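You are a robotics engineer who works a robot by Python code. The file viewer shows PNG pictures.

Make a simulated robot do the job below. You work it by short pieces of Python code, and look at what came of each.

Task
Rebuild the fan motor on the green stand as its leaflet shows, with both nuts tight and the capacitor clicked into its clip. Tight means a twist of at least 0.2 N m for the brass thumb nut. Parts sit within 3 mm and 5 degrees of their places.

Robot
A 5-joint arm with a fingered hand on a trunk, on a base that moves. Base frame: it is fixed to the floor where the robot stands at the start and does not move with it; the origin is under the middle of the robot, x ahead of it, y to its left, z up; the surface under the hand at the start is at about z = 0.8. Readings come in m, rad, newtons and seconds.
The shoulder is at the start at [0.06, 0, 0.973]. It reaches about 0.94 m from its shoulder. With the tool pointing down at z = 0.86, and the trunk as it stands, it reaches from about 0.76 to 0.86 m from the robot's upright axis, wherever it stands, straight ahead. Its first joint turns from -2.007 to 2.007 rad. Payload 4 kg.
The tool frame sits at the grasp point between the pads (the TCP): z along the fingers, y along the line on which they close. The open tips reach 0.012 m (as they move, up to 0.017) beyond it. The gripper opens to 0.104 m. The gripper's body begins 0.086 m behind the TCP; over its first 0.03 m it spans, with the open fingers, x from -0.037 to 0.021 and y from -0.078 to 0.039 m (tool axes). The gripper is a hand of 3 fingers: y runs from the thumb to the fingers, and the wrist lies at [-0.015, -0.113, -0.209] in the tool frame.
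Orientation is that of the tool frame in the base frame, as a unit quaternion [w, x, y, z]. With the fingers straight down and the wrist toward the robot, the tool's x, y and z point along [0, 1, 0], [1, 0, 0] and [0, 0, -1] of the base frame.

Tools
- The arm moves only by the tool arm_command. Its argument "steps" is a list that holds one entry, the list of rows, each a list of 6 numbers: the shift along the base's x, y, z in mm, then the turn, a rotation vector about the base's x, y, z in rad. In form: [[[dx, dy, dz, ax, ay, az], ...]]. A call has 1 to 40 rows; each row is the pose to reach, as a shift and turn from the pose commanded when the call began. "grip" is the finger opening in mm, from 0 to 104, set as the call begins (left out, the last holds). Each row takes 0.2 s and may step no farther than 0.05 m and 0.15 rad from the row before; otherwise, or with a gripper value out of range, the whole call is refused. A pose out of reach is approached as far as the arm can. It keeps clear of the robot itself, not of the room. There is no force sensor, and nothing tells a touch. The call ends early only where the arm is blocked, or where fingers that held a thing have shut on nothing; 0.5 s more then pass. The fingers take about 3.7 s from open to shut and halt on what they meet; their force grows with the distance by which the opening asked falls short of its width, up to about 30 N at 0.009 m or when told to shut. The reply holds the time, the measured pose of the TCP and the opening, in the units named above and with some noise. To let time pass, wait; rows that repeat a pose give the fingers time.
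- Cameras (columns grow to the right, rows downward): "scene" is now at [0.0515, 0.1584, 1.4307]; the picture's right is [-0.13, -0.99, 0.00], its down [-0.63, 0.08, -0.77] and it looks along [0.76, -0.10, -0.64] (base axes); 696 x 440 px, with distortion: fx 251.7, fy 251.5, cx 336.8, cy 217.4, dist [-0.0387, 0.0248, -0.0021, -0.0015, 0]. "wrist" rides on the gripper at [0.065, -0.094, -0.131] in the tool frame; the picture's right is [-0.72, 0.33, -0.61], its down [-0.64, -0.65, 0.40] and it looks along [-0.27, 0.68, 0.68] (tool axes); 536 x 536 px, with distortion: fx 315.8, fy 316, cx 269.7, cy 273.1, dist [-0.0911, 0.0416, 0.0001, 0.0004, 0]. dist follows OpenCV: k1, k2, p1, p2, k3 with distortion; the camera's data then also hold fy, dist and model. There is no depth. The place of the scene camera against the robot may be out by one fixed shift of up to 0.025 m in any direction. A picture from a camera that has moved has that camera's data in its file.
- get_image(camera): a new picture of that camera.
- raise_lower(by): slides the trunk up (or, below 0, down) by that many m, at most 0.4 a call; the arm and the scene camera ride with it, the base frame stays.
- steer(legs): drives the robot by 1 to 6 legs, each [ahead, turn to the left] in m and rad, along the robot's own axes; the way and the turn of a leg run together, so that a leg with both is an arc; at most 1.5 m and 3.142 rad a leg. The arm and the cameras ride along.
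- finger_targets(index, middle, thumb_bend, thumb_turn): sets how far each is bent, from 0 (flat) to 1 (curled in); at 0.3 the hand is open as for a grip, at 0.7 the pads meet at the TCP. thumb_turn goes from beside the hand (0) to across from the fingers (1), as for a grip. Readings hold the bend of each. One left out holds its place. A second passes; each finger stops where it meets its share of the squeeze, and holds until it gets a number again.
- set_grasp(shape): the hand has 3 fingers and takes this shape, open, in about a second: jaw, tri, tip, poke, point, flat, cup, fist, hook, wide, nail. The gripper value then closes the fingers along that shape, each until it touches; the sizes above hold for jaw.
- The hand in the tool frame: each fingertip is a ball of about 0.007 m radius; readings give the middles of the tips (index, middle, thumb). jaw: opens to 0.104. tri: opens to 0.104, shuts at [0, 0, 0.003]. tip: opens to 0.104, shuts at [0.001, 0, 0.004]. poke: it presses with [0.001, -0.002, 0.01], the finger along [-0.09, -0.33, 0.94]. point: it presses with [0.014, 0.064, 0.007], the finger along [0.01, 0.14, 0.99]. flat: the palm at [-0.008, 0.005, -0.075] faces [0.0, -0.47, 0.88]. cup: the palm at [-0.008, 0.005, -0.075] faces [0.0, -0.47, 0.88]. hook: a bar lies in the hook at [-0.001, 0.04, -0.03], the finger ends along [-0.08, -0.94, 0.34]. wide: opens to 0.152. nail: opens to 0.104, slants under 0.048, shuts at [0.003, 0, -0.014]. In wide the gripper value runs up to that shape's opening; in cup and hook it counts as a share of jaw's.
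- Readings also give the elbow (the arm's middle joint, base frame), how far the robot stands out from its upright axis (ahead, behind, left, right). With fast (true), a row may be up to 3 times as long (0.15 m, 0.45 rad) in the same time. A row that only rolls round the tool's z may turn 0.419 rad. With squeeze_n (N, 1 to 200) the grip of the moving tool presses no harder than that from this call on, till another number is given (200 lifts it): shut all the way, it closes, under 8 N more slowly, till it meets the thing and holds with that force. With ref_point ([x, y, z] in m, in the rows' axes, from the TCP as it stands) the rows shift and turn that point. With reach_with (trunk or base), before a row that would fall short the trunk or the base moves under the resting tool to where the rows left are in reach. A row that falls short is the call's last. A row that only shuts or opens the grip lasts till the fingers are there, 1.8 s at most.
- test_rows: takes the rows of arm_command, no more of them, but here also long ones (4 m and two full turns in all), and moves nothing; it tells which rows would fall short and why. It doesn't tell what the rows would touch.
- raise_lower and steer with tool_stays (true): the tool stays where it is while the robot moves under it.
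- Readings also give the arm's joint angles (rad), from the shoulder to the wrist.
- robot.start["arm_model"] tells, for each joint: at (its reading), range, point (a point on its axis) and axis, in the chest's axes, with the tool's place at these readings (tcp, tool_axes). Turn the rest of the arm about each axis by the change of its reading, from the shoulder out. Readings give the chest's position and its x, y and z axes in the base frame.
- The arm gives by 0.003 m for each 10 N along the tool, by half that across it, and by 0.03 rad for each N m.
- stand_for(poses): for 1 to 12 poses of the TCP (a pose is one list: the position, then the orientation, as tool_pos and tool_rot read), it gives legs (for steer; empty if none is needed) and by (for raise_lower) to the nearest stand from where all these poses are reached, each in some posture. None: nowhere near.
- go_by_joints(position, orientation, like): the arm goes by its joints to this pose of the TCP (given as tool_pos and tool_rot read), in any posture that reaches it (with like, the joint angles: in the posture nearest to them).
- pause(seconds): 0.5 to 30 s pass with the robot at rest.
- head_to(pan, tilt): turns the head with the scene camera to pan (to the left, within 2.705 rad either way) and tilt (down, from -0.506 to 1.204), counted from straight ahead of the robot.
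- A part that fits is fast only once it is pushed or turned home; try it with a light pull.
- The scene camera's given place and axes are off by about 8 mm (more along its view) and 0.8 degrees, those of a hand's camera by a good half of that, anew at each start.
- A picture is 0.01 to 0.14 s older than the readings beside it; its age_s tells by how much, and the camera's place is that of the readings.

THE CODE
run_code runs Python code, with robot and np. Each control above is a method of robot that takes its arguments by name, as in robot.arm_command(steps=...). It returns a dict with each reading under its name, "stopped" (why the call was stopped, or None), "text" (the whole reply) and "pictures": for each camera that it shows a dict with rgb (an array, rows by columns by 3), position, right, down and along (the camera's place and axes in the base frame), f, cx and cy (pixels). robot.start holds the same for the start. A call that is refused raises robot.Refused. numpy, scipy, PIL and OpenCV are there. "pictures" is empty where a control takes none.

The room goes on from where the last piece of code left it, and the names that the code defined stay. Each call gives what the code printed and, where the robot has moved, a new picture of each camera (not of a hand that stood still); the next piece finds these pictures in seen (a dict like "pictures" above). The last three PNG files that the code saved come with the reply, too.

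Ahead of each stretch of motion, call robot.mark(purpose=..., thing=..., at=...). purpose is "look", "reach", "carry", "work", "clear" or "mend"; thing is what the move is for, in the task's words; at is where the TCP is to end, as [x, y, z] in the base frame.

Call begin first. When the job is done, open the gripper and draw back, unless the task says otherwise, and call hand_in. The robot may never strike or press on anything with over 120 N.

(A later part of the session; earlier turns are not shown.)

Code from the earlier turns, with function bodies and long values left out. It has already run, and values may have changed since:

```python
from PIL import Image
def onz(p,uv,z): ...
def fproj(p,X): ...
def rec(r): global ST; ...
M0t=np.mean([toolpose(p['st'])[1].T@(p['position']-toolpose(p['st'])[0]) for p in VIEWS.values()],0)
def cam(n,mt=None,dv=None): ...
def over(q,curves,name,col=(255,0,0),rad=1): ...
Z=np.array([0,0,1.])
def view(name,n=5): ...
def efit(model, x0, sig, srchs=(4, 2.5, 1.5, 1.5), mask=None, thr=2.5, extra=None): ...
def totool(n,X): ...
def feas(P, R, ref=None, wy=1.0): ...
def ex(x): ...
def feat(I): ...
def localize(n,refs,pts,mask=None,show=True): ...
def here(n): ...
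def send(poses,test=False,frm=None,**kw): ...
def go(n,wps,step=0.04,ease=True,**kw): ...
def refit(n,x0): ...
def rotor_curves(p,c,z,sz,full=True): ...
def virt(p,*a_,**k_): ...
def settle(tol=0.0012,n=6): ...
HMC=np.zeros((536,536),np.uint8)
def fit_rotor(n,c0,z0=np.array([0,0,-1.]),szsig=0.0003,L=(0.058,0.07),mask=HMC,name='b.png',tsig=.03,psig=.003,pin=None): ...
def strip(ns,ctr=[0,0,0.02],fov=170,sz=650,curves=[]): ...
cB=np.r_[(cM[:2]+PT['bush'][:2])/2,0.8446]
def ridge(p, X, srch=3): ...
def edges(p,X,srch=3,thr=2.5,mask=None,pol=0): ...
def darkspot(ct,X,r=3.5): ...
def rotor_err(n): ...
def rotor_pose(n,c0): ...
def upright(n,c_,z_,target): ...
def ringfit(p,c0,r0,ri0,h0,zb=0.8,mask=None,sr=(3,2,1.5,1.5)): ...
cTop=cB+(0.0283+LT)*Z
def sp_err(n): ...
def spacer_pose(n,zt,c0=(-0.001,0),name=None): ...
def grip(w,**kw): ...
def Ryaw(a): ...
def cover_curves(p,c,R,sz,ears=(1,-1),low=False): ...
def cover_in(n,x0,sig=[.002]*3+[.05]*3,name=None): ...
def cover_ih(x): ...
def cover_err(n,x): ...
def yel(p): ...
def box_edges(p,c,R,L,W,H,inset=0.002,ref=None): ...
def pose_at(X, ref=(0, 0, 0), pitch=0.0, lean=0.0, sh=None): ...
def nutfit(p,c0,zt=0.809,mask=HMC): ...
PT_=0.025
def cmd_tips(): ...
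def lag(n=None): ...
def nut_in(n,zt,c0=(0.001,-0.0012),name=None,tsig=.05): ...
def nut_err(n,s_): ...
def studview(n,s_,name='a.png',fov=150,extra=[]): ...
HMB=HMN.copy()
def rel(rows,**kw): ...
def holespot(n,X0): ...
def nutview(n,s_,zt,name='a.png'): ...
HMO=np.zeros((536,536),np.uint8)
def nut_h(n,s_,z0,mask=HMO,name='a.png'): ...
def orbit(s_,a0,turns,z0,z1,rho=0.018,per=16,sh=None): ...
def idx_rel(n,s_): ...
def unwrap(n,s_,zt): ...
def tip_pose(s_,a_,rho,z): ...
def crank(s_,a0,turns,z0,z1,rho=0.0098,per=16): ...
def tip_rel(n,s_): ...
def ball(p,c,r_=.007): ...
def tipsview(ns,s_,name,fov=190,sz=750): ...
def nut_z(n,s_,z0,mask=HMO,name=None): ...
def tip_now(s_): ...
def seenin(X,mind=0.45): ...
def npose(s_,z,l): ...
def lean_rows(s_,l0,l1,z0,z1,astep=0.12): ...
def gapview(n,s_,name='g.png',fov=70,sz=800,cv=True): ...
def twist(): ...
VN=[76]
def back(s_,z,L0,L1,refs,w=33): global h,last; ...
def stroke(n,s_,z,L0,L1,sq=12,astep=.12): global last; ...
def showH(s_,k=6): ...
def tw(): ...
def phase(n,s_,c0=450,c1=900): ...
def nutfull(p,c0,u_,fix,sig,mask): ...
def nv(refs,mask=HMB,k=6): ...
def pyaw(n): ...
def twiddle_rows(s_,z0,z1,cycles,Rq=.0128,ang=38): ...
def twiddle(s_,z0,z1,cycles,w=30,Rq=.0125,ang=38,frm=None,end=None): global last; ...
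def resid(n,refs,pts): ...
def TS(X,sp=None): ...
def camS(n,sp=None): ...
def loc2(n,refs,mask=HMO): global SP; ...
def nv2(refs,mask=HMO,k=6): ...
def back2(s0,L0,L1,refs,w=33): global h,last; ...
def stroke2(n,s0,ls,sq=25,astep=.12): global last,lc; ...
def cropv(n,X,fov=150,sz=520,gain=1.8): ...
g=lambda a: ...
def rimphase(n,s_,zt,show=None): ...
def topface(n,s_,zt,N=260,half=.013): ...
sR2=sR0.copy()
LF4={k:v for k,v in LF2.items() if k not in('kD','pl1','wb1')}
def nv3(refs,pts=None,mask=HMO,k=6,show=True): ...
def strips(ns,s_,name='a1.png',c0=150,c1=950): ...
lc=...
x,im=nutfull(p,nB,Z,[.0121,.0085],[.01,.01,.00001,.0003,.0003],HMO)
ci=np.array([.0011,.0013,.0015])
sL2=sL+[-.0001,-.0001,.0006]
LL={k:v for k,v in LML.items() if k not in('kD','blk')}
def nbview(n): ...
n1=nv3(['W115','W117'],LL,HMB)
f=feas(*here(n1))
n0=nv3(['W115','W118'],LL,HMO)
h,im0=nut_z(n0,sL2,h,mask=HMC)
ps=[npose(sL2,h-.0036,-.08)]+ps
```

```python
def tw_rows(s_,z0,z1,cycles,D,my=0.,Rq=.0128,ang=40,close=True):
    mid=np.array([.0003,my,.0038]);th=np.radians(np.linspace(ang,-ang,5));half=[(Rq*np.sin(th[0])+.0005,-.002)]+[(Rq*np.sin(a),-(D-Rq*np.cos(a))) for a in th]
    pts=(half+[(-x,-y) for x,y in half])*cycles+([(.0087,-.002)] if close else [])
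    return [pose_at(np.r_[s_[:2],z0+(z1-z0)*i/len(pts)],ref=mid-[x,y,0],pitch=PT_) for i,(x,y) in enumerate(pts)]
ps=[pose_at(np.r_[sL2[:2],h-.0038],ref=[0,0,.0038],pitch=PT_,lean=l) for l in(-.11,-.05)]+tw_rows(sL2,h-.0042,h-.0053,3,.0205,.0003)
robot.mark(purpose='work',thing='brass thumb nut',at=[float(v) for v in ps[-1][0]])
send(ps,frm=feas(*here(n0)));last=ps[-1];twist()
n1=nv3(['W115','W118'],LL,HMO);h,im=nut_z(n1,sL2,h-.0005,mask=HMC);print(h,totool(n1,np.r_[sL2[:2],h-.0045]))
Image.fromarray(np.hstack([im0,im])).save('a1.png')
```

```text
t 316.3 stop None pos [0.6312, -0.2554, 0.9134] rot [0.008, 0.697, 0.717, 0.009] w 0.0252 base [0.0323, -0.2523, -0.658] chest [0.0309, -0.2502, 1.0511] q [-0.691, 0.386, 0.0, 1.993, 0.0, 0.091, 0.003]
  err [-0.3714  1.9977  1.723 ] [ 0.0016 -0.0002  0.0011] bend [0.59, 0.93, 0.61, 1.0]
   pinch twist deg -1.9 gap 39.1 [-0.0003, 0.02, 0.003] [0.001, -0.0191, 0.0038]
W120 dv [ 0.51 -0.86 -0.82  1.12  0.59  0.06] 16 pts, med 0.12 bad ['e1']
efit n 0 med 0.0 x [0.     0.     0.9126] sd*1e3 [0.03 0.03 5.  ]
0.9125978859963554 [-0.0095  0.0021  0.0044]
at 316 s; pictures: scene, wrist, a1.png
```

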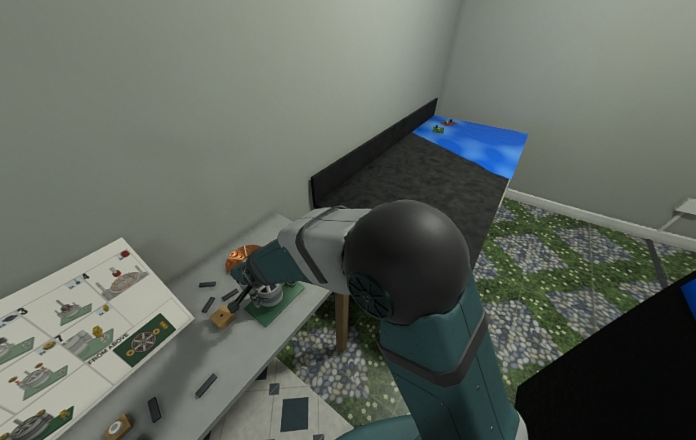

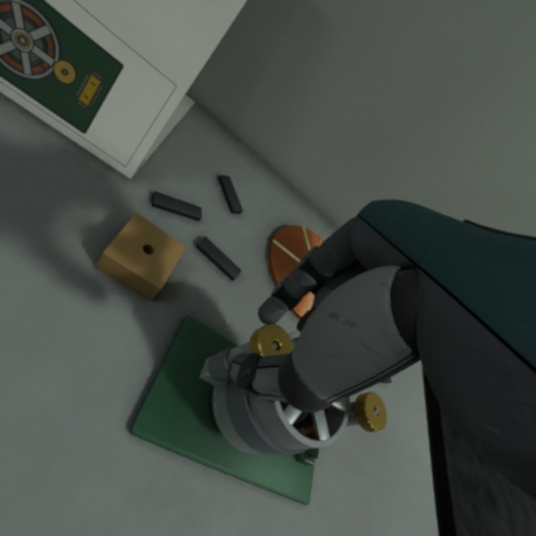

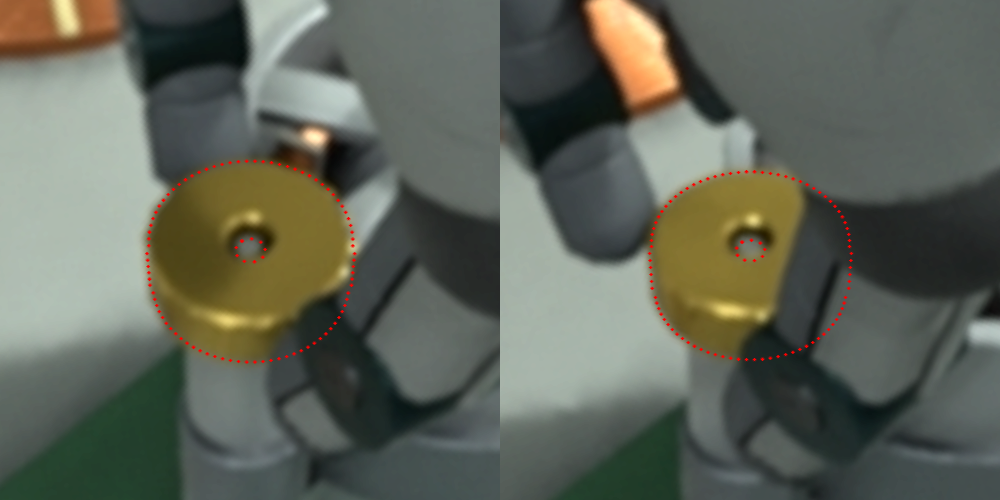

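```python
def nut_z2(n,s_,z0):
    p=cam(n);py=yel(p);d=s_-p['position'];az=np.arctan2(d[1],d[0])
    arc=lambda c,a0,a1,k,r_:c+r_*np.stack([np.cos(az+np.radians(np.linspace(a0,a1,k))),np.sin(az+np.radians(np.linspace(a0,a1,k))),np.zeros(k)],1)
    def m(x):
        c=np.r_[s_[:2],x[0]];return [(py,arc(c,-15,35,20,.012+x[1])),(py,arc(c-.0086*Z,135,172,20,.012+x[1]))]
    x=efit(m,[z0,0],[.005,.0005],srchs=(5,3,2,2),thr=8)
    a=virt(p,fproj(p,s_)[0],110,500,gain=1.7);return x[0],over(a,[k for _,k in m(x)],None)
ims=[]
for n in ('W118','W119','W120'):
    hh,im=nut_z2(n,sL2,.913);print(n,hh);ims.append(im)
for n,z_ in (('W62',.913),('W87',.91),('W88',.9093),('W90',.9093),('W109',.9093)):print(n,nut_z2(n,sR2,z_)[0])
Image.fromarray(np.hstack(ims)).save('a1.png')
```

```text
efit n 40 med 0.14 x [ 0.9132 -0.0001] sd*1e3 [0.1  0.08]
W118 0.9131764327743175
efit n 40 med 0.15 x [0.9134 0.0003] sd*1e3 [0.11 0.07]
W119 0.9133732984716442
efit n 40 med 0.13 x [ 0.9127 -0.0001] sd*1e3 [0.09 0.07]
W120 0.9127282272748494
efit n 40 med 0.23 x [ 0.9125 -0.0001] sd*1e3 [0.1  0.08]
W62 0.9125480837738168
efit n 40 med 0.2 x [0.9097 0.0001] sd*1e3 [0.1  0.07]
W87 0.9096762924558488
efit n 37 med 0.17 x [0.9092 0.0002] sd*1e3 [0.1  0.07]
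W88 0.9092107959389686
efit n 40 med 0.12 x [ 0.9087 -0.    ] sd*1e3 [0.09 0.07]
W90 0.9086638198491793
efit n 40 med 0.14 x [ 0.908 -0.   ] sd*1e3 [0.1  0.07]
W109 0.9079579547343919
at 316 s; pictures: a1.png
```

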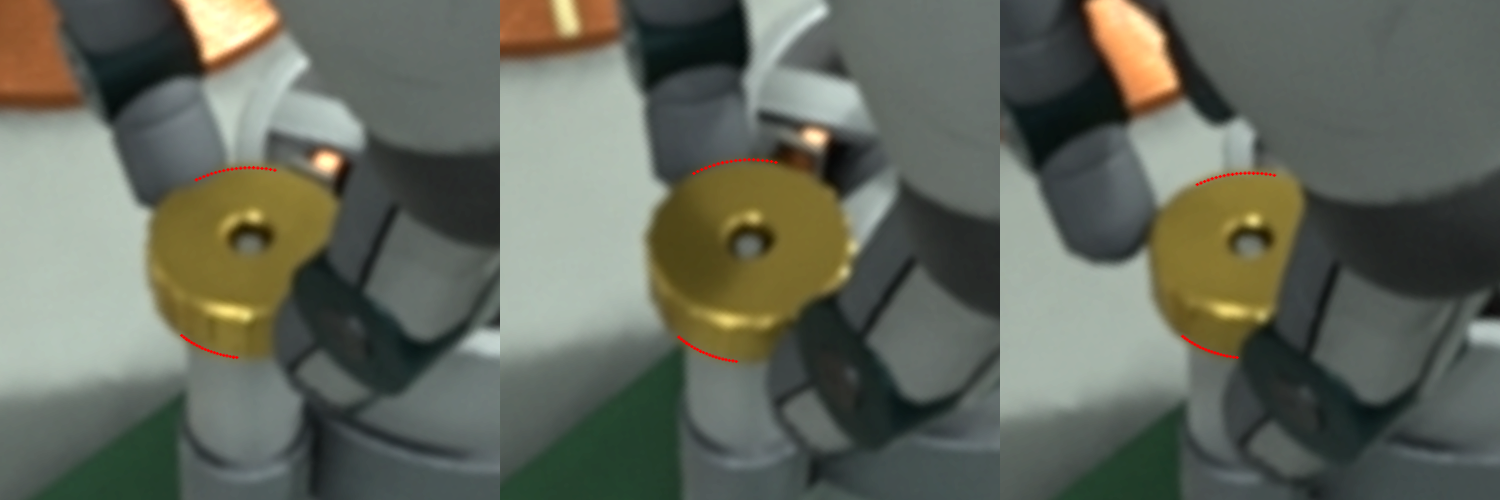

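```python
HI=[(14,-9),(8.5,-9.3),(2.5,-7),(-3.5,-7.3),(-9,-9),(-12.5,-6),(-12.5,0)];HT=[(-12,7),(-7.5,8.6),(-2,7),(4,7.4),(10,10),(14.5,8.5),(15,0)]
def brush(s_,z0,z1,halves,frm,my=.0005):
    global last
    pts=sum([HI if k=='i' else HT for k in halves],[])
    ps=[pose_at(np.r_[s_[:2],z0+(z1-z0)*i/len(pts)],ref=np.array([.0003,my,.0038])-[x/1000,y/1000,0],pitch=PT_) for i,(x,y) in enumerate(pts)]
    robot.mark(purpose='work',thing='brass thumb nut',at=[float(v) for v in ps[-1][0]])
    send(ps,frm=frm);last=ps[-1];twist()
h=.9127
f=feas(*here(n1));f=((f[0]+last[0])/2,f[1]);f=feas(*f)
brush(sL2,h-.0043,h-.0054,'ititi',f)
n1=nv3(['W115','W118'],LL,HMO);h,im=nut_z2(n1,sL2,h-.001);print(h,totool(n1,np.r_[sL2[:2],h-.0045]));Image.fromarray(np.array(im)).save('a1.png')
```

```text
t 323.8 stop None pos [0.6342, -0.2773, 0.9142] rot [0.011, 0.709, 0.706, 0.009] w 0.0281 base [0.0322, -0.2523, -0.66] chest [0.0307, -0.2502, 1.0511] q [-0.653, 0.389, 0.0, 1.991, 0.0, 0.087, -0.005]
  err [0.2189 1.3962 2.4453] [-0.0031 -0.0037  0.0072] bend [0.62, 0.93, 0.59, 1.0]
   pinch twist deg -1.6 gap 39.1 [-0.0002, 0.0181, 0.0031] [0.0009, -0.021, 0.0033]
W121 dv [ 0.18 -0.72 -0.74 -0.16  0.05 -0.4 ] 17 pts, med 0.11 bad ['w2', 'e1']
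efit n 40 med 0.11 x [0.9123 0.    ] sd*1e3 [0.12 0.08]
0.912340386403589 [0.0121 0.0001 0.0049]
at 324 s; pictures: scene, wrist, a1.png
```

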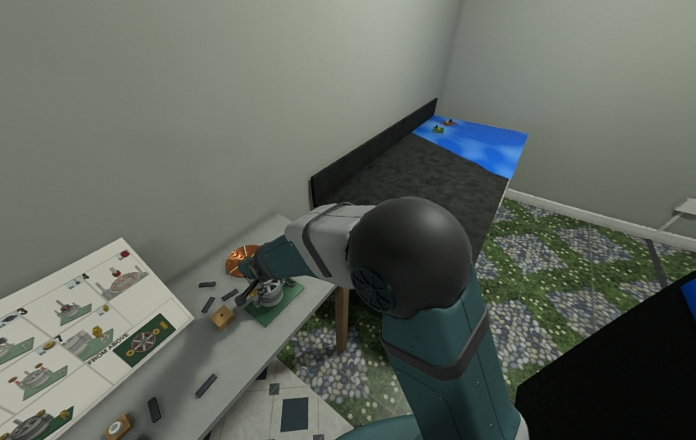

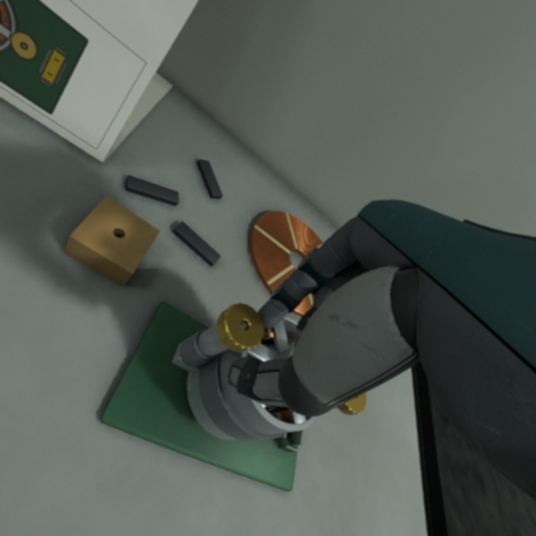

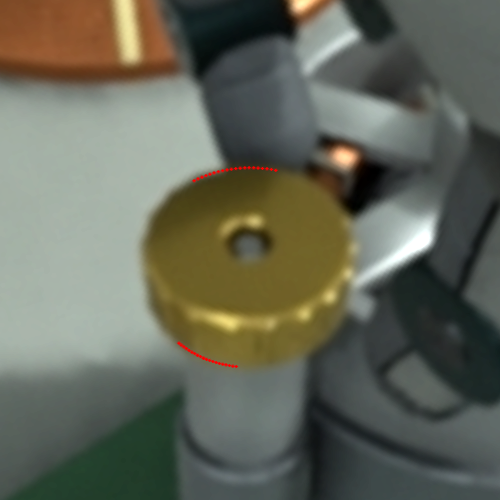

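```python
HI=[(14,-9),(8,-11),(1.5,-9),(-5,-9.7),(-11,-10),(-12.5,0)];HT=[(-12,8.5),(-6.5,10.3),(0,9),(6.5,10.3),(13,11.5),(15,0)]
h0=nut_z(n1,sL2,h)[0]
brush(sL2,h-.005,h-.0062,'tititi',feas(*here(n1)),my=0.)
n1=nv3(['W121'],LL,HMO);h,im=nut_z2(n1,sL2,h-.001);print(h,h0,nut_z(n1,sL2,h)[0],totool(n1,np.r_[sL2[:2],h-.0045]));Image.fromarray(np.array(im)).save('a1.png')
```

```text
efit n 72 med 0.48 x [ 0.     -0.      0.9122] sd*1e3 [0.03 0.04 0.14]
t 331.5 stop None pos [0.6317, -0.2791, 0.91] rot [0.009, 0.711, 0.703, 0.009] w 0.0256 base [0.0322, -0.2523, -0.66] chest [0.0307, -0.2503, 1.0511] q [-0.649, 0.394, 0.0, 1.995, 0.0, 0.08, -0.002]
  err [-2.0818 -0.6145 -0.3044] [-0.0009 -0.0014  0.0005] bend [0.64, 0.93, 0.58, 1.0]
   pinch twist deg -2.4 gap 35.3 [-0.0006, 0.0143, 0.0027] [0.0009, -0.021, 0.0033]
W122 dv [ 0.72 -0.47 -1.25 -0.2   1.06 -0.11] 17 pts, med 0.1 bad []
efit n 40 med 0.12 x [ 0.9113 -0.0001] sd*1e3 [0.1  0.07]
efit n 72 med 0.52 x [-0.     -0.      0.9112] sd*1e3 [0.03 0.04 0.14]
0.9112792068109331 0.9122027858515094 0.9111910270976399 [0.0139 0.0014 0.0017]
at 332 s; pictures: scene, wrist, a1.png
```

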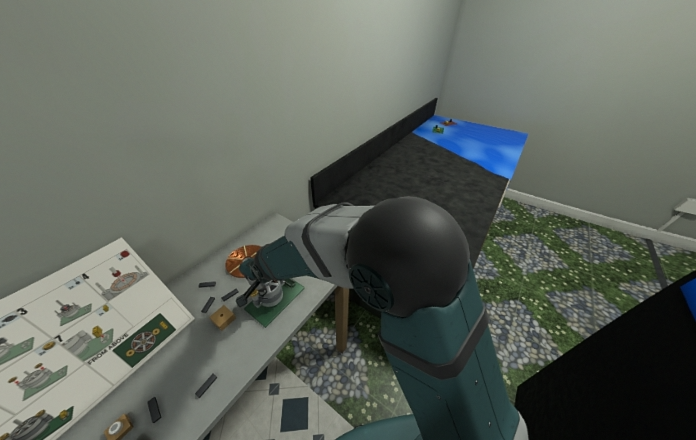

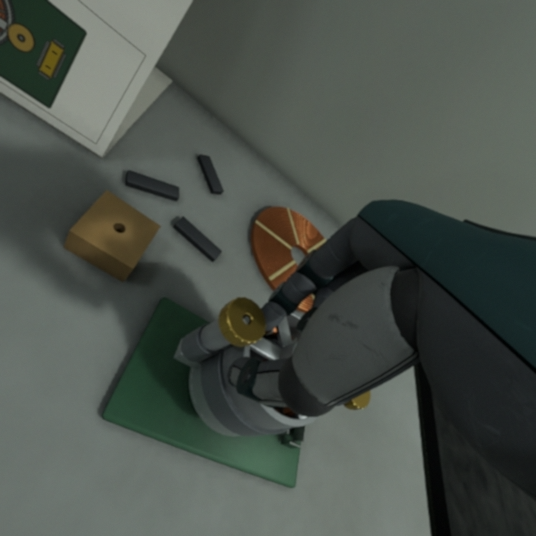

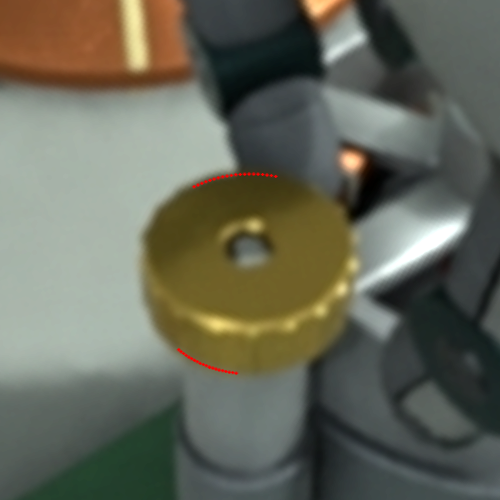

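```python
brush(sL2,h-.0057,h-.0067,'tititi',feas(*here(n1)),my=0.)
n1=nv3(['W121','W122'],LL,HMO);h,im=nut_z2(n1,sL2,h-.001);print(h,nut_z(n1,sL2,h)[0],totool(n1,np.r_[sL2[:2],h-.0045]));Image.fromarray(np.array(im)).save('a1.png')
```

```text
t 339.2 stop None pos [0.6336, -0.279, 0.9088] rot [0.008, 0.711, 0.703, 0.01] w 0.0259 base [0.0322, -0.2523, -0.66] chest [0.0307, -0.2503, 1.0511] q [-0.651, 0.4, 0.0, 1.988, 0.0, 0.084, 0.003]
  err [-0.3844  0.0115  0.1511] [ 0.0022  0.0006 -0.001 ] bend [0.62, 0.93, 0.6, 1.0]
   pinch twist deg -1.6 gap 38.3 [-0.0002, 0.0173, 0.0028] [0.0009, -0.021, 0.0033]
W123 dv [ 1.01  0.27  0.04 -0.19 -0.83 -0.21] 17 pts, med 0.06 bad []
efit n 40 med 0.12 x [0.911  0.0001] sd*1e3 [0.1  0.07]
efit n 70 med 0.44 x [-0.     -0.      0.9108] sd*1e3 [0.03 0.04 0.14]
0.9109665148395518 0.910775398159952 [ 0.0125 -0.0006  0.0021]
at 341 s; pictures: scene, wrist, a1.png
```

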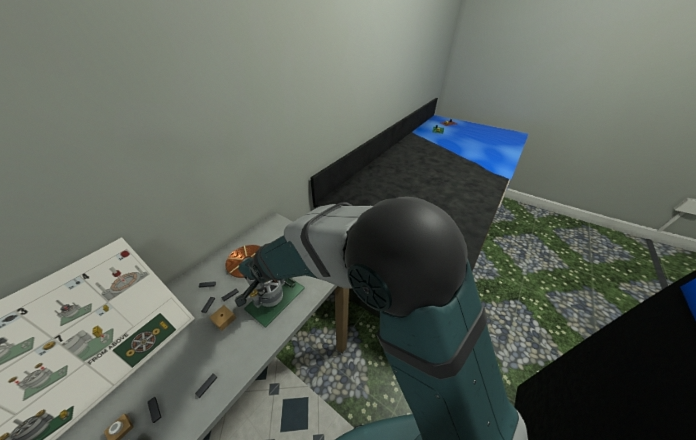

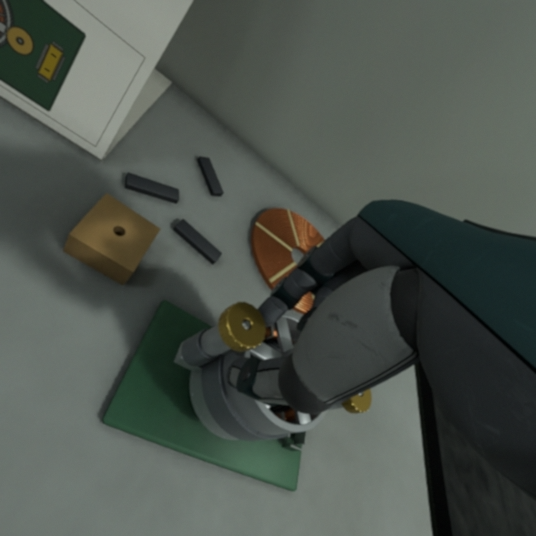

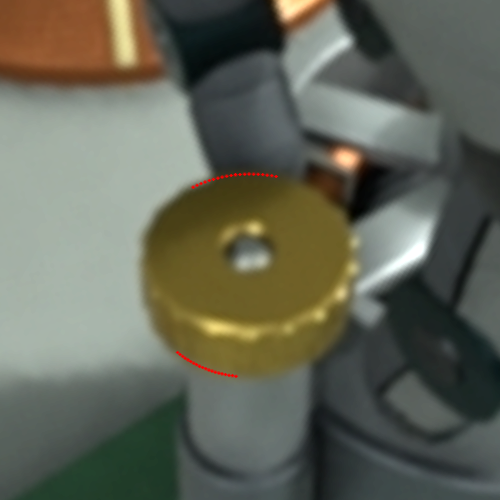

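```python
M0_,M1_=.75,-.2;h=.9108
for l in (.85,.75,.6,0,-.2,-.3):
    P,R=npose(sL2,.9065,l);d=R@np.array([.0005,.0347,.0016]);print(l,'yaw',np.degrees(np.arctan2(d[1],d[0])).round(1),'shaft top in tool',((cTop-P)@R*1000).round(1),'cam',P+R@M0t)
f=feas(*here(n1));ps=[pose_at(np.r_[sL2[:2],h-.005],ref=[.006,-.001,.004],pitch=0.),npose(sL2,h-.0046,.01)]+lean_rows(sL2,.01,M0_,h-.0046,h-.0046,.14)
send(ps,frm=f,test=True)
robot.mark(purpose='reach',thing='brass thumb nut',at=[float(v) for v in ps[-1][0]])
send(ps,frm=f,grip=34);last=ps[-1];twist()
view('W124',12);VN[0]=124;n1='W124'
try:localize(n1,['W84','W115'],{**LF4,**LL},mask=HMO)
except Exception as e:print(e)
Image.fromarray(cropv(n1,np.r_[sL2[:2],.89],150,1000,1.6)).save('a1.png');print(totool(n1,np.r_[sL2[:2],h-.0045]))
```

```text
0.85 yaw 49.3 shaft top in tool [-54.6 -34.    1.8] cam [ 0.4638 -0.2449  0.9505]
0.75 yaw 46.6 shaft top in tool [-55.3 -32.4  -2.6] cam [ 0.469  -0.2391  0.965 ]
0.6 yaw 41.4 shaft top in tool [-55.9 -28.8  -9.3] cam [ 0.4797 -0.2299  0.9856]
0 yaw 1.5 shaft top in tool [-46.2   3.2 -39.8] cam [ 0.5457 -0.2022  1.0463]
-0.2 yaw -14.8 shaft top in tool [-32.8  16.4 -47.9] cam [ 0.5601 -0.2067  1.0562]
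-0.3 yaw -21.9 shaft top in tool [-24.7  21.8 -50.3] cam [ 0.5623 -0.2113  1.059 ]
every row is in reach
fingertips at the last pose, as now bent (base frame): [[0.648, -0.25, 0.907], [0.612, -0.246, 0.95], [0.62, -0.28, 0.909]]
t 343.9 stop None pos [0.6334, -0.262, 0.9108] rot [0.336, 0.33, 0.87, -0.144] w 0.0319 base [0.0322, -0.2523, -0.66] chest [0.0308, -0.2502, 1.0511] q [-0.747, 0.375, 0.0, 2.185, 0.0, -0.344, -1.019]
  err [-0.1058  1.1912  0.8326] [0.0023 0.0004 0.0003] bend [0.56, 0.93, 0.57, 1.0]
   pinch twist deg 0.6 gap 48.4 [0.0004, 0.0233, 0.0047] [-0.0001, -0.0251, 0.0028]
W124 dv [ 0.7  -0.7  -0.44 -0.13  0.1   0.9 ] 13 pts, med 0.48 bad ['b3a', 'b5', 'cFL', 'pl']
[ 0.0006 -0.002   0.0042]
at 344 s; pictures: scene, wrist, a1.png
```

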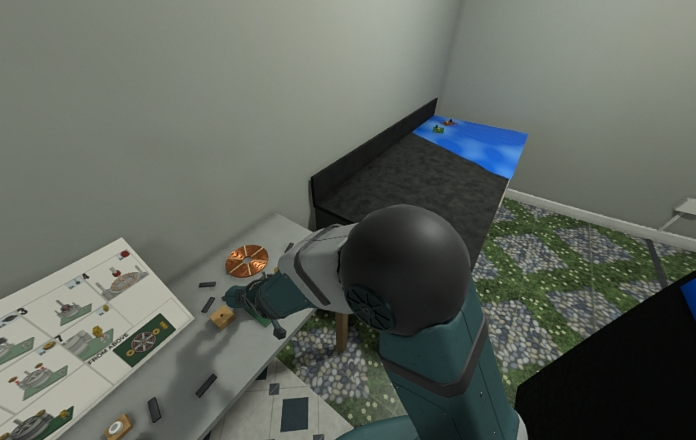

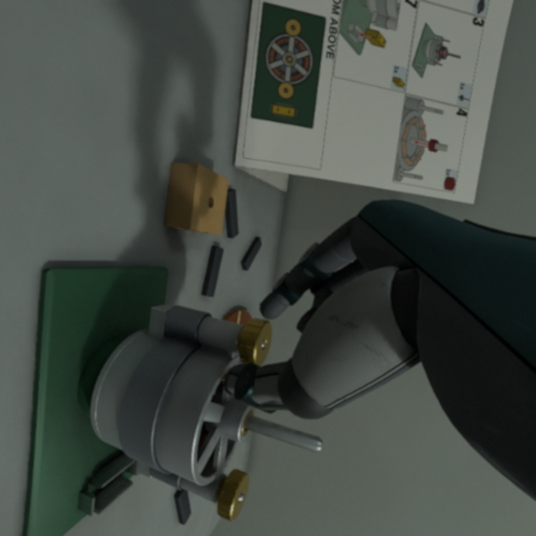

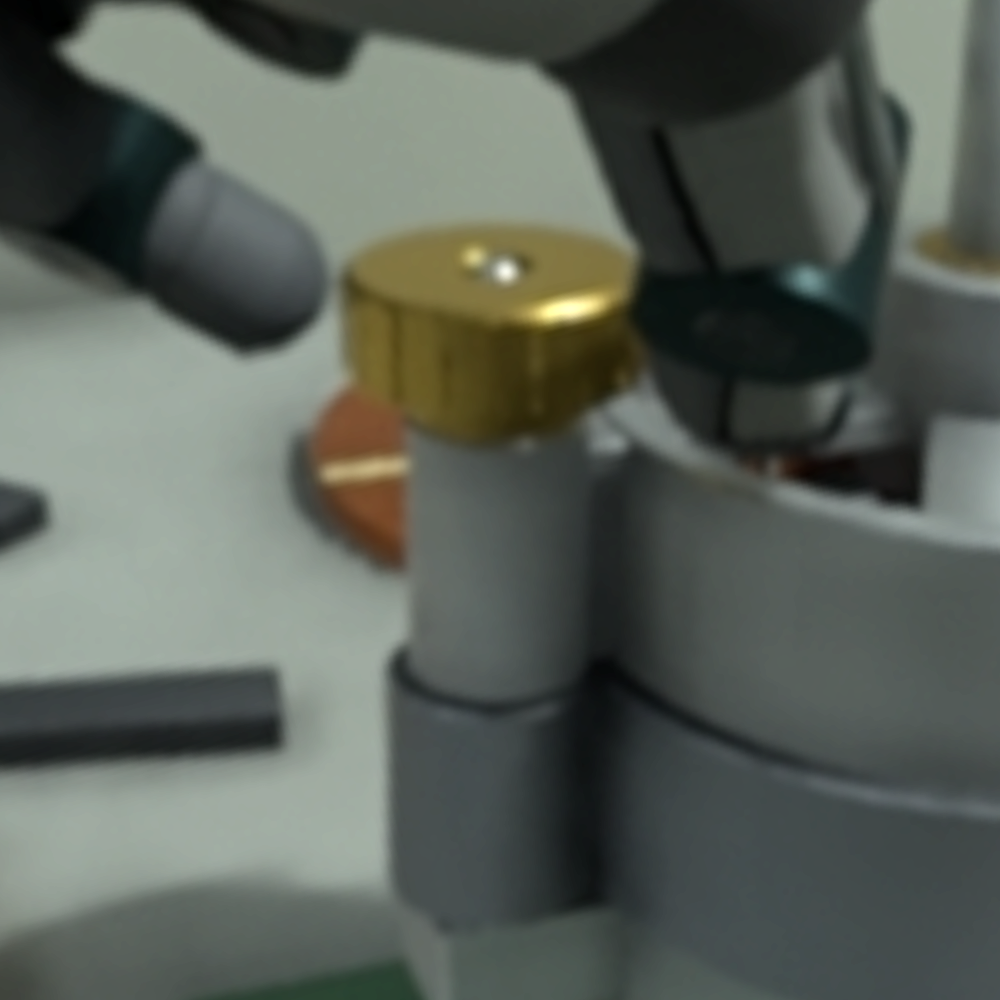

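```python
p=cam('W124');LN={}
for k,(u,X) in dict(pl1=((44,269),.805),pl2=((165,268),.805),w1=((171,166),.802),w2=((167,226),.802),wh=((210,202),.828),b1=((207,294),.806),b2=((258,239),.806),b3=((232,234),.806),c1=((84,510),.808),c2=((97,483),.816),lf=((237,164),.803),lf2=((287,189),.803),b5=((184,519),.806),e1=((153,309),.829)).items():LN[k]=onz(p,np.array(u,float),X).ravel()
HS={};h,im=nut_z(n1,sL2,h,name='a2.png');HS[n1]=h;print(h)
Image.fromarray(cropv(n1,np.r_[cB[:2],.875],260,1200,1.7)).save('a1.png')
hit=stroke2(n1,sL2,[M0_,.2],sq=18)
n2=nv3(['W115','W118','W84'],LL);print(hit,pyaw(n2))
```

```text
efit n 49 med 0.29 x [0.     0.     0.9108] sd*1e3 [0.03 0.03 0.07]
0.9107828880890052
t 347.0 stop None pos [0.635, -0.2643, 0.9111] rot [0.066, 0.585, 0.804, -0.076] w 0.018 base [0.0323, -0.2523, -0.66] chest [0.031, -0.2501, 1.051] q [-0.698, 0.414, 0.0, 1.936, 0.0, 0.166, -0.34]
  err [-0.6285  0.6061 -0.0425] [ 0.0009  0.008  -0.0002] bend [0.63, 1.0, 0.62, 1.0]
   pinch twist deg 0.5 gap 33.0 [0.0004, 0.0144, 0.0038] [0.0001, -0.0186, 0.0027]
W125 dv [ 0.82 -0.85 -0.11 -0.05 -0.89  0.31] 14 pts, med 0.18 bad ['blk2', 'w1', 'e1']
False (np.float64(17.8), np.float64(17.9))
at 347 s; pictures: scene, wrist, a2.png, a1.png
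```

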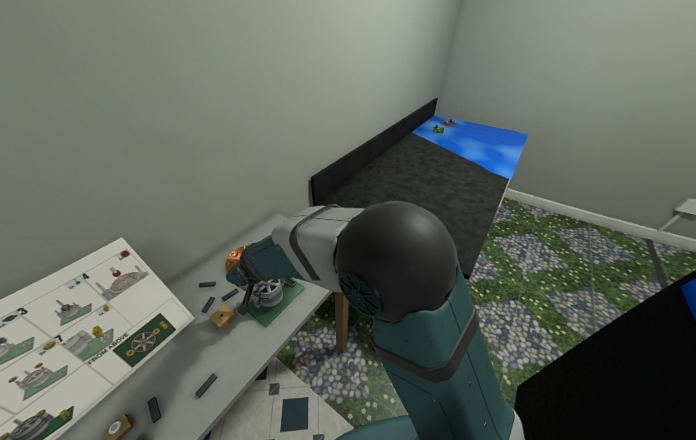

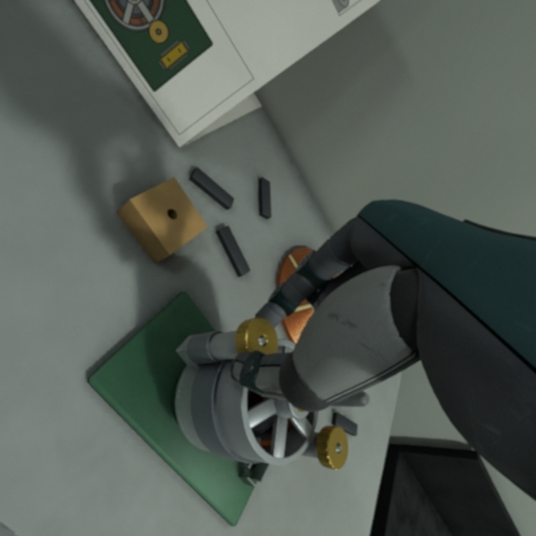

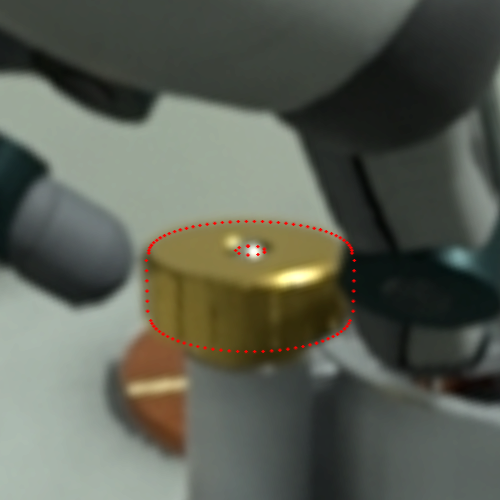

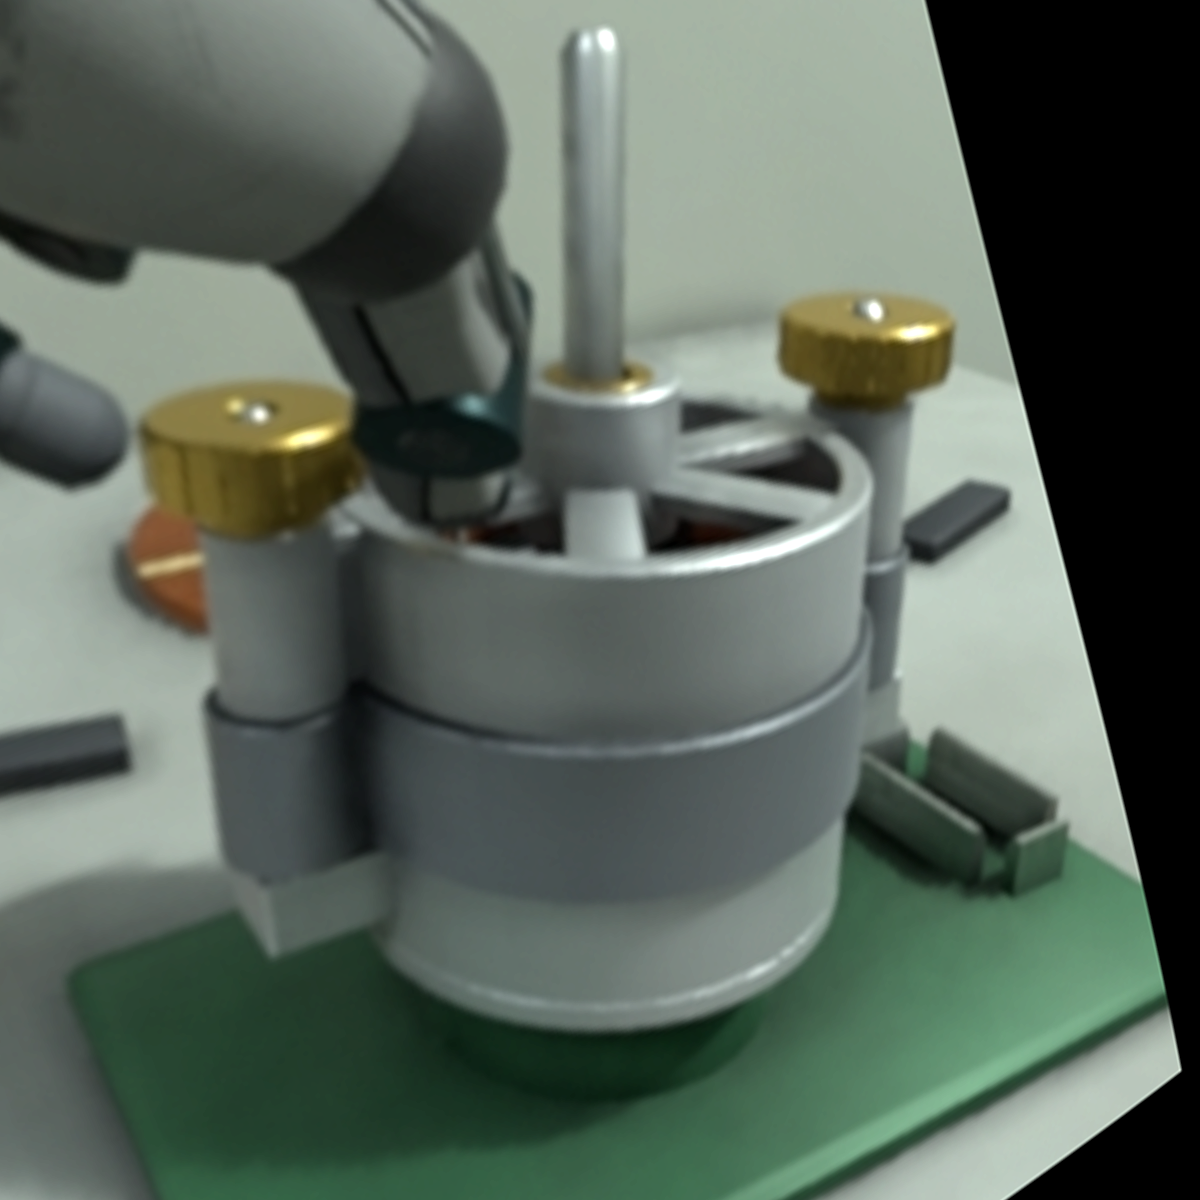

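```python
def back3(s_,L0,L1,w=33):
    global last,h
    ps=lean_rows(s_,L1,L0,h-.0046,h-.0046,.14)
    robot.mark(purpose='reach',thing='brass thumb nut',at=[float(v) for v in ps[-1][0]])
    send([last]+ps,frm=last,grip=w);last=ps[-1]
    n=nv3(['W124'],LN,k=8);h,im=nut_z(n,s_,h);HS[n]=h;print(n,'nut top %.5f'%h,'centre in tool',totool(n,np.r_[s_[:2],h-.0045]));return n
def showL(k=4):
    ns=list(HS)[-k:];strips(ns,sL2,'a2.png',200,1200)
    Image.fromarray(np.hstack([cropv(n,np.r_[sL2[:2]-[0,.008],.888],120,500,1.7) for n in ns[:1]+ns[-2:]])).save('a1.png');print({n:round(HS[n]*1000,2) for n in HS})
ps=lean_rows(sL2,lc,M1_,h-.0044,h-.0045,.12);send(ps,frm=last);last=ps[-1];twist()
n1=back3(sL2,M0_,M1_)
hit=stroke2(n1,sL2,[M0_,M1_],sq=18,astep=.13)
if not hit:n1=back3(sL2,M0_,M1_)
showL()
```

```text
t 349.0 stop None pos [0.6339, -0.2665, 0.91] rot [-0.077, 0.796, 0.597, 0.065] w 0.0183 base [0.0322, -0.2523, -0.658] chest [0.031, -0.2501, 1.0511] q [-0.651, 0.403, 0.0, 1.974, 0.0, 0.134, 0.342]
  err [-0.8334  0.5645  0.0107] [-0.0006  0.0045  0.0015] bend [0.63, 1.0, 0.62, 1.0]
   pinch twist deg 0.5 gap 33.0 [0.0004, 0.0144, 0.0038] [0.0001, -0.0186, 0.0027]
t 352.9 stop None pos [0.6321, -0.2634, 0.9105] rot [0.337, 0.33, 0.87, -0.144] w 0.0332 base [0.0322, -0.2523, -0.66] chest [0.0307, -0.2502, 1.0511] q [-0.745, 0.375, 0.0, 2.185, 0.0, -0.344, -1.021]
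  err [-0.8265 -0.105   0.7143] [ 0.0009 -0.0002  0.0001] bend [0.56, 0.93, 0.57, 1.0]
W126 dv [ 1.14  0.1  -0.15 -0.97  1.94  1.45] 13 pts, med 0.16 bad ['w2']
efit n 45 med 0.2 x [0.     0.     0.9106] sd*1e3 [0.03 0.04 0.07]
W126 nut top 0.91055 centre in tool [ 0.0009 -0.0014  0.0044]
t 356.7 stop None pos [0.6355, -0.2664, 0.9089] rot [-0.077, 0.798, 0.594, 0.069] w 0.0172 base [0.0322, -0.2523, -0.66] chest [0.0308, -0.2503, 1.0511] q [-0.651, 0.403, 0.0, 1.979, 0.0, 0.126, 0.349]
  err [-0.2052  0.6117 -0.8215] [ 0.0039  0.0006 -0.005 ] bend [0.63, 1.0, 0.61, 1.0]
   pinch twist deg -1.8 gap 32.6 [-0.0004, 0.0149, 0.0039] [0.0006, -0.0177, 0.0029]
t 360.8 stop None pos [0.6327, -0.2644, 0.9096] rot [0.336, 0.33, 0.87, -0.144] w 0.0342 base [0.0322, -0.2523, -0.66] chest [0.0307, -0.2503, 1.0511] q [-0.745, 0.375, 0.0, 2.187, 0.0, -0.344, -1.021]
  err [-0.8876 -0.7275  0.1135] [ 0.0011  0.0017 -0.0003] bend [0.57, 0.93, 0.57, 1.0]
W127 dv [ 0.81  0.42  0.31 -1.1   2.29  1.56] 13 pts, med 0.15 bad ['w2']
efit n 51 med 0.19 x [0.     0.     0.9105] sd*1e3 [0.03 0.04 0.07]
W127 nut top 0.91045 centre in tool [ 0.0007 -0.0009  0.0042]
{'W124': np.float64(910.78), 'W126': np.float64(910.55), 'W127': np.float64(910.45)}
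at 361 s; pictures: scene, wrist, a2.png, a1.png
```

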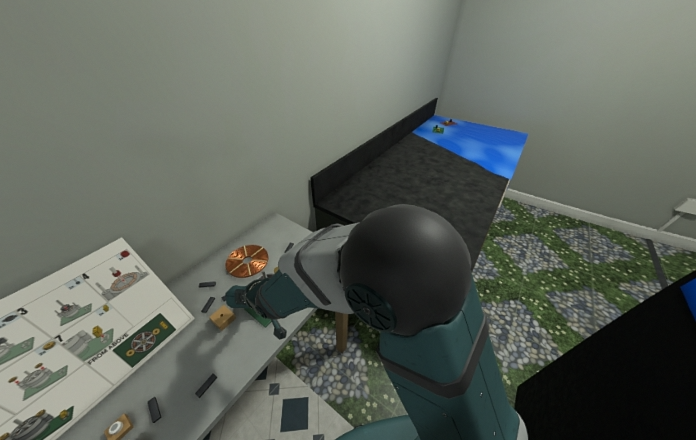

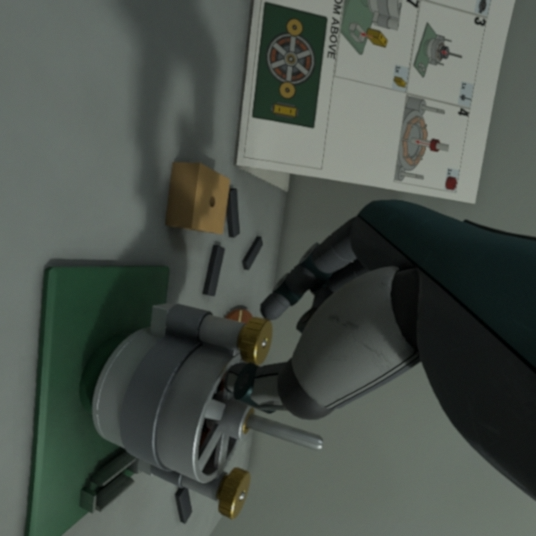

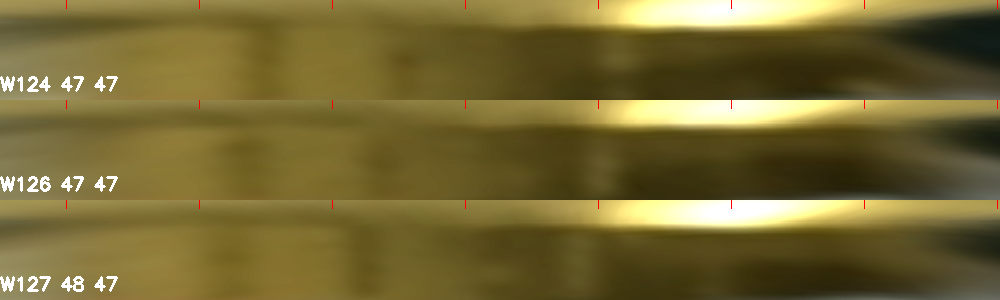

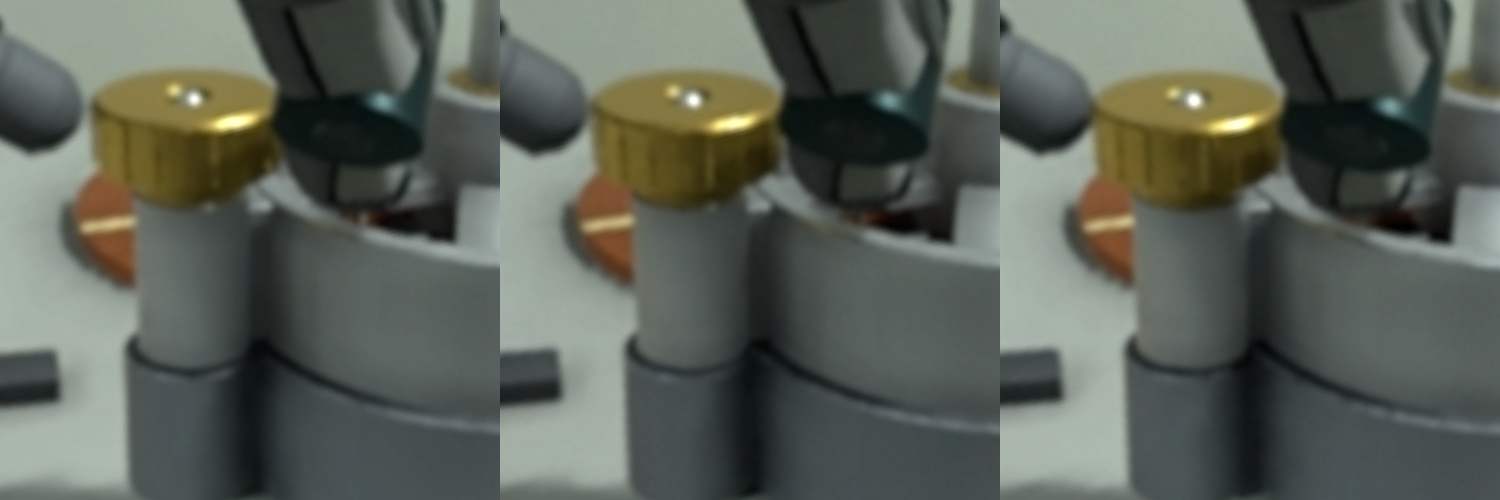

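```python
hit=stroke2(n1,sL2,[M0_,0.],sq=18,astep=.13);h-=.0001
grip(27)
HI=[(14,-10),(8,-12.5),(1.5,-10.7),(-5,-11.3),(-11,-11.3),(-13.5,0)];HT=[(-12.5,8.5),(-6.5,10.3),(0,9),(6.5,10.3),(13,11.5),(15,0)]
n0=nv3(['W115','W118','W121'],LL,HMO)
brush(sL2,h-.0057,h-.0064,'tititi',feas(*here(n0)),my=0.)
n1=nv3(['W121','W122'],LL,HMO);h,im=nut_z2(n1,sL2,h-.0005);print(h,nut_z(n1,sL2,h)[0],totool(n1,np.r_[sL2[:2],h-.0045]))
Image.fromarray(np.hstack([cropv(n,np.r_[sL2[:2]-[0,.008],.888],130,700,1.7) for n in ('W123',n1)])).save('a1.png')
```

```text
t 364.4 stop None pos [0.634, -0.2657, 0.9081] rot [-0.015, 0.704, 0.71, -0.014] w 0.0201 base [0.0322, -0.2523, -0.658] chest [0.031, -0.2503, 1.0511] q [-0.674, 0.419, 0.0, 1.93, 0.0, 0.187, 0.005]
  err [-1.323   0.6905 -1.7622] [ 0.0024  0.0006 -0.0025] bend [0.64, 1.0, 0.62, 1.0]
   pinch twist deg 4.3 gap 33.7 [0.0022, 0.0155, 0.0043] [-0.0003, -0.0181, 0.0033]
t 365.2 stop None pos [0.6342, -0.2655, 0.9088] rot [-0.015, 0.704, 0.71, -0.014] w 0.0248 base [0.0322, -0.2523, -0.66] chest [0.0308, -0.2502, 1.0511] q [-0.672, 0.419, 0.0, 1.93, 0.0, 0.187, 0.003]
   [[0.0025, 0.0176, 0.004], [-0.0076, -0.003, -0.0588], [0.0, -0.0212, 0.0031]] [0.61, 1.0, 0.61, 1.0]
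W128 dv [ 0.55 -0.76 -0.17  0.66 -0.96  0.65] 17 pts, med 0.1 bad ['e1']
t 372.9 stop None pos [0.6321, -0.2798, 0.9092] rot [0.009, 0.712, 0.702, 0.008] w 0.0246 base [0.0322, -0.2523, -0.66] chest [0.0306, -0.2503, 1.0511] q [-0.649, 0.398, 0.0, 1.993, 0.0, 0.08, 0.002]
  err [-1.7028  0.0216  0.8529] [ 0.0005  0.0003 -0.0008] bend [0.63, 0.93, 0.6, 1.0]
   pinch twist deg -0.4 gap 38.5 [0.0001, 0.0162, 0.0036] [0.0004, -0.0223, 0.0031]
W129 dv [ 1.09 -0.5  -0.17  0.41 -0.27  0.66] 17 pts, med 0.07 bad []
efit n 40 med 0.13 x [ 0.9102 -0.0001] sd*1e3 [0.1  0.07]
efit n 75 med 0.46 x [-0.     -0.0001  0.9101] sd*1e3 [0.03 0.08 0.14]
0.9102325068780827 0.910077635656543 [0.0143 0.0006 0.0027]
at 373 s; pictures: scene, wrist, a1.png
```

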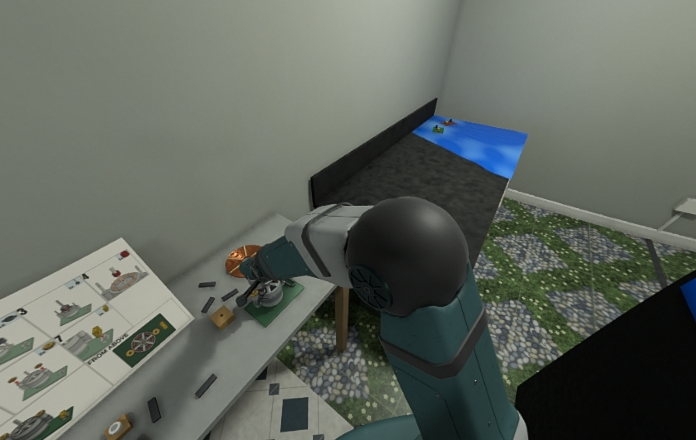

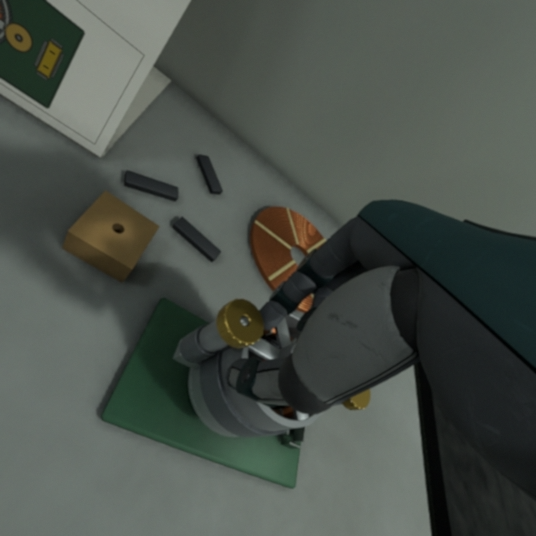

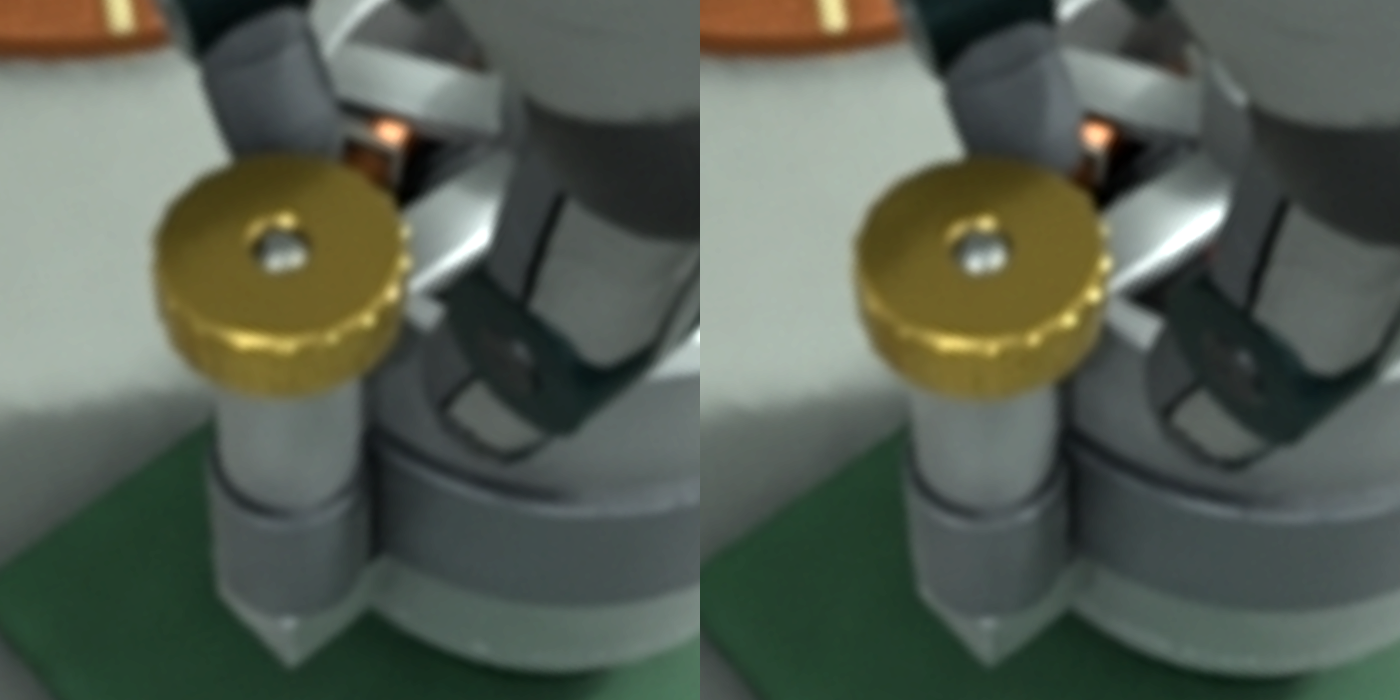

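```python
h=.9101
f=feas(*here(n1));ps=[pose_at(np.r_[sL2[:2],h-.005],ref=[.006,-.001,.004],pitch=0.),npose(sL2,h-.0046,.01)]+lean_rows(sL2,.01,M0_,h-.0046,h-.0046,.14)
robot.mark(purpose='reach',thing='brass thumb nut',at=[float(v) for v in ps[-1][0]])
send(ps,frm=f,grip=33);last=ps[-1]
n1=nv3(['W124'],LN,k=8);h,im=nut_z(n1,sL2,h);HS[n1]=h;print(h)
hit=stroke2(n1,sL2,[M0_,M1_],sq=18,astep=.13)
if not hit:n1=back3(sL2,M0_,M1_)
showL()
```

```text
t 375.7 stop None pos [0.6327, -0.2613, 0.9086] rot [0.339, 0.328, 0.87, -0.144] w 0.0295 base [0.0322, -0.2523, -0.66] chest [0.0308, -0.2503, 1.0511] q [-0.747, 0.379, 0.0, 2.187, 0.0, -0.353, -1.025]
  err [-0.4291  1.4571 -0.3073] [-0.0019 -0.0033  0.0041] bend [0.57, 0.93, 0.58, 1.0]
W130 dv [ 1.21 -0.46  0.39  1.02  0.32 -0.42] 13 pts, med 0.12 bad []
efit n 45 med 0.16 x [0.     0.     0.9103] sd*1e3 [0.03 0.03 0.07]
0.9102835119552815
t 379.5 stop None pos [0.6346, -0.2644, 0.9106] rot [-0.079, 0.797, 0.594, 0.069] w 0.0172 base [0.0322, -0.2523, -0.658] chest [0.0304, -0.2507, 1.0504] q [-0.654, 0.407, 0.0, 1.974, 0.0, 0.131, 0.353]
  err [-0.6018  2.3426 -0.2839] [ 0.006   0.004  -0.0047] bend [0.64, 1.0, 0.63, 1.0]
   pinch twist deg 3.1 gap 31.6 [0.0025, 0.015, 0.0043] [0.0008, -0.0165, 0.0026]
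t 383.1 stop None pos [0.6321, -0.2619, 0.9088] rot [0.336, 0.331, 0.87, -0.143] w 0.0317 base [0.0322, -0.2523, -0.66] chest [0.0315, -0.2505, 1.0505] q [-0.747, 0.379, 0.0, 2.187, 0.0, -0.351, -1.018]
  err [-0.6361  1.1175 -0.835 ] [ 0.0036 -0.0005 -0.0011] bend [0.57, 0.93, 0.58, 1.0]
W131 dv [ 1.24 -0.5   0.06  0.07 -0.21  0.55] 13 pts, med 0.11 bad []
efit n 50 med 0.28 x [0.     0.     0.9103] sd*1e3 [0.03 0.03 0.08]
W131 nut top 0.91028 centre in tool [-0.0003 -0.0021  0.0034]
{'W124': np.float64(910.78), 'W126': np.float64(910.55), 'W127': np.float64(910.45), 'W130': np.float64(910.28), 'W131': np.float64(910.28)}
at 383 s; pictures: scene, wrist, a2.png, a1.png
```

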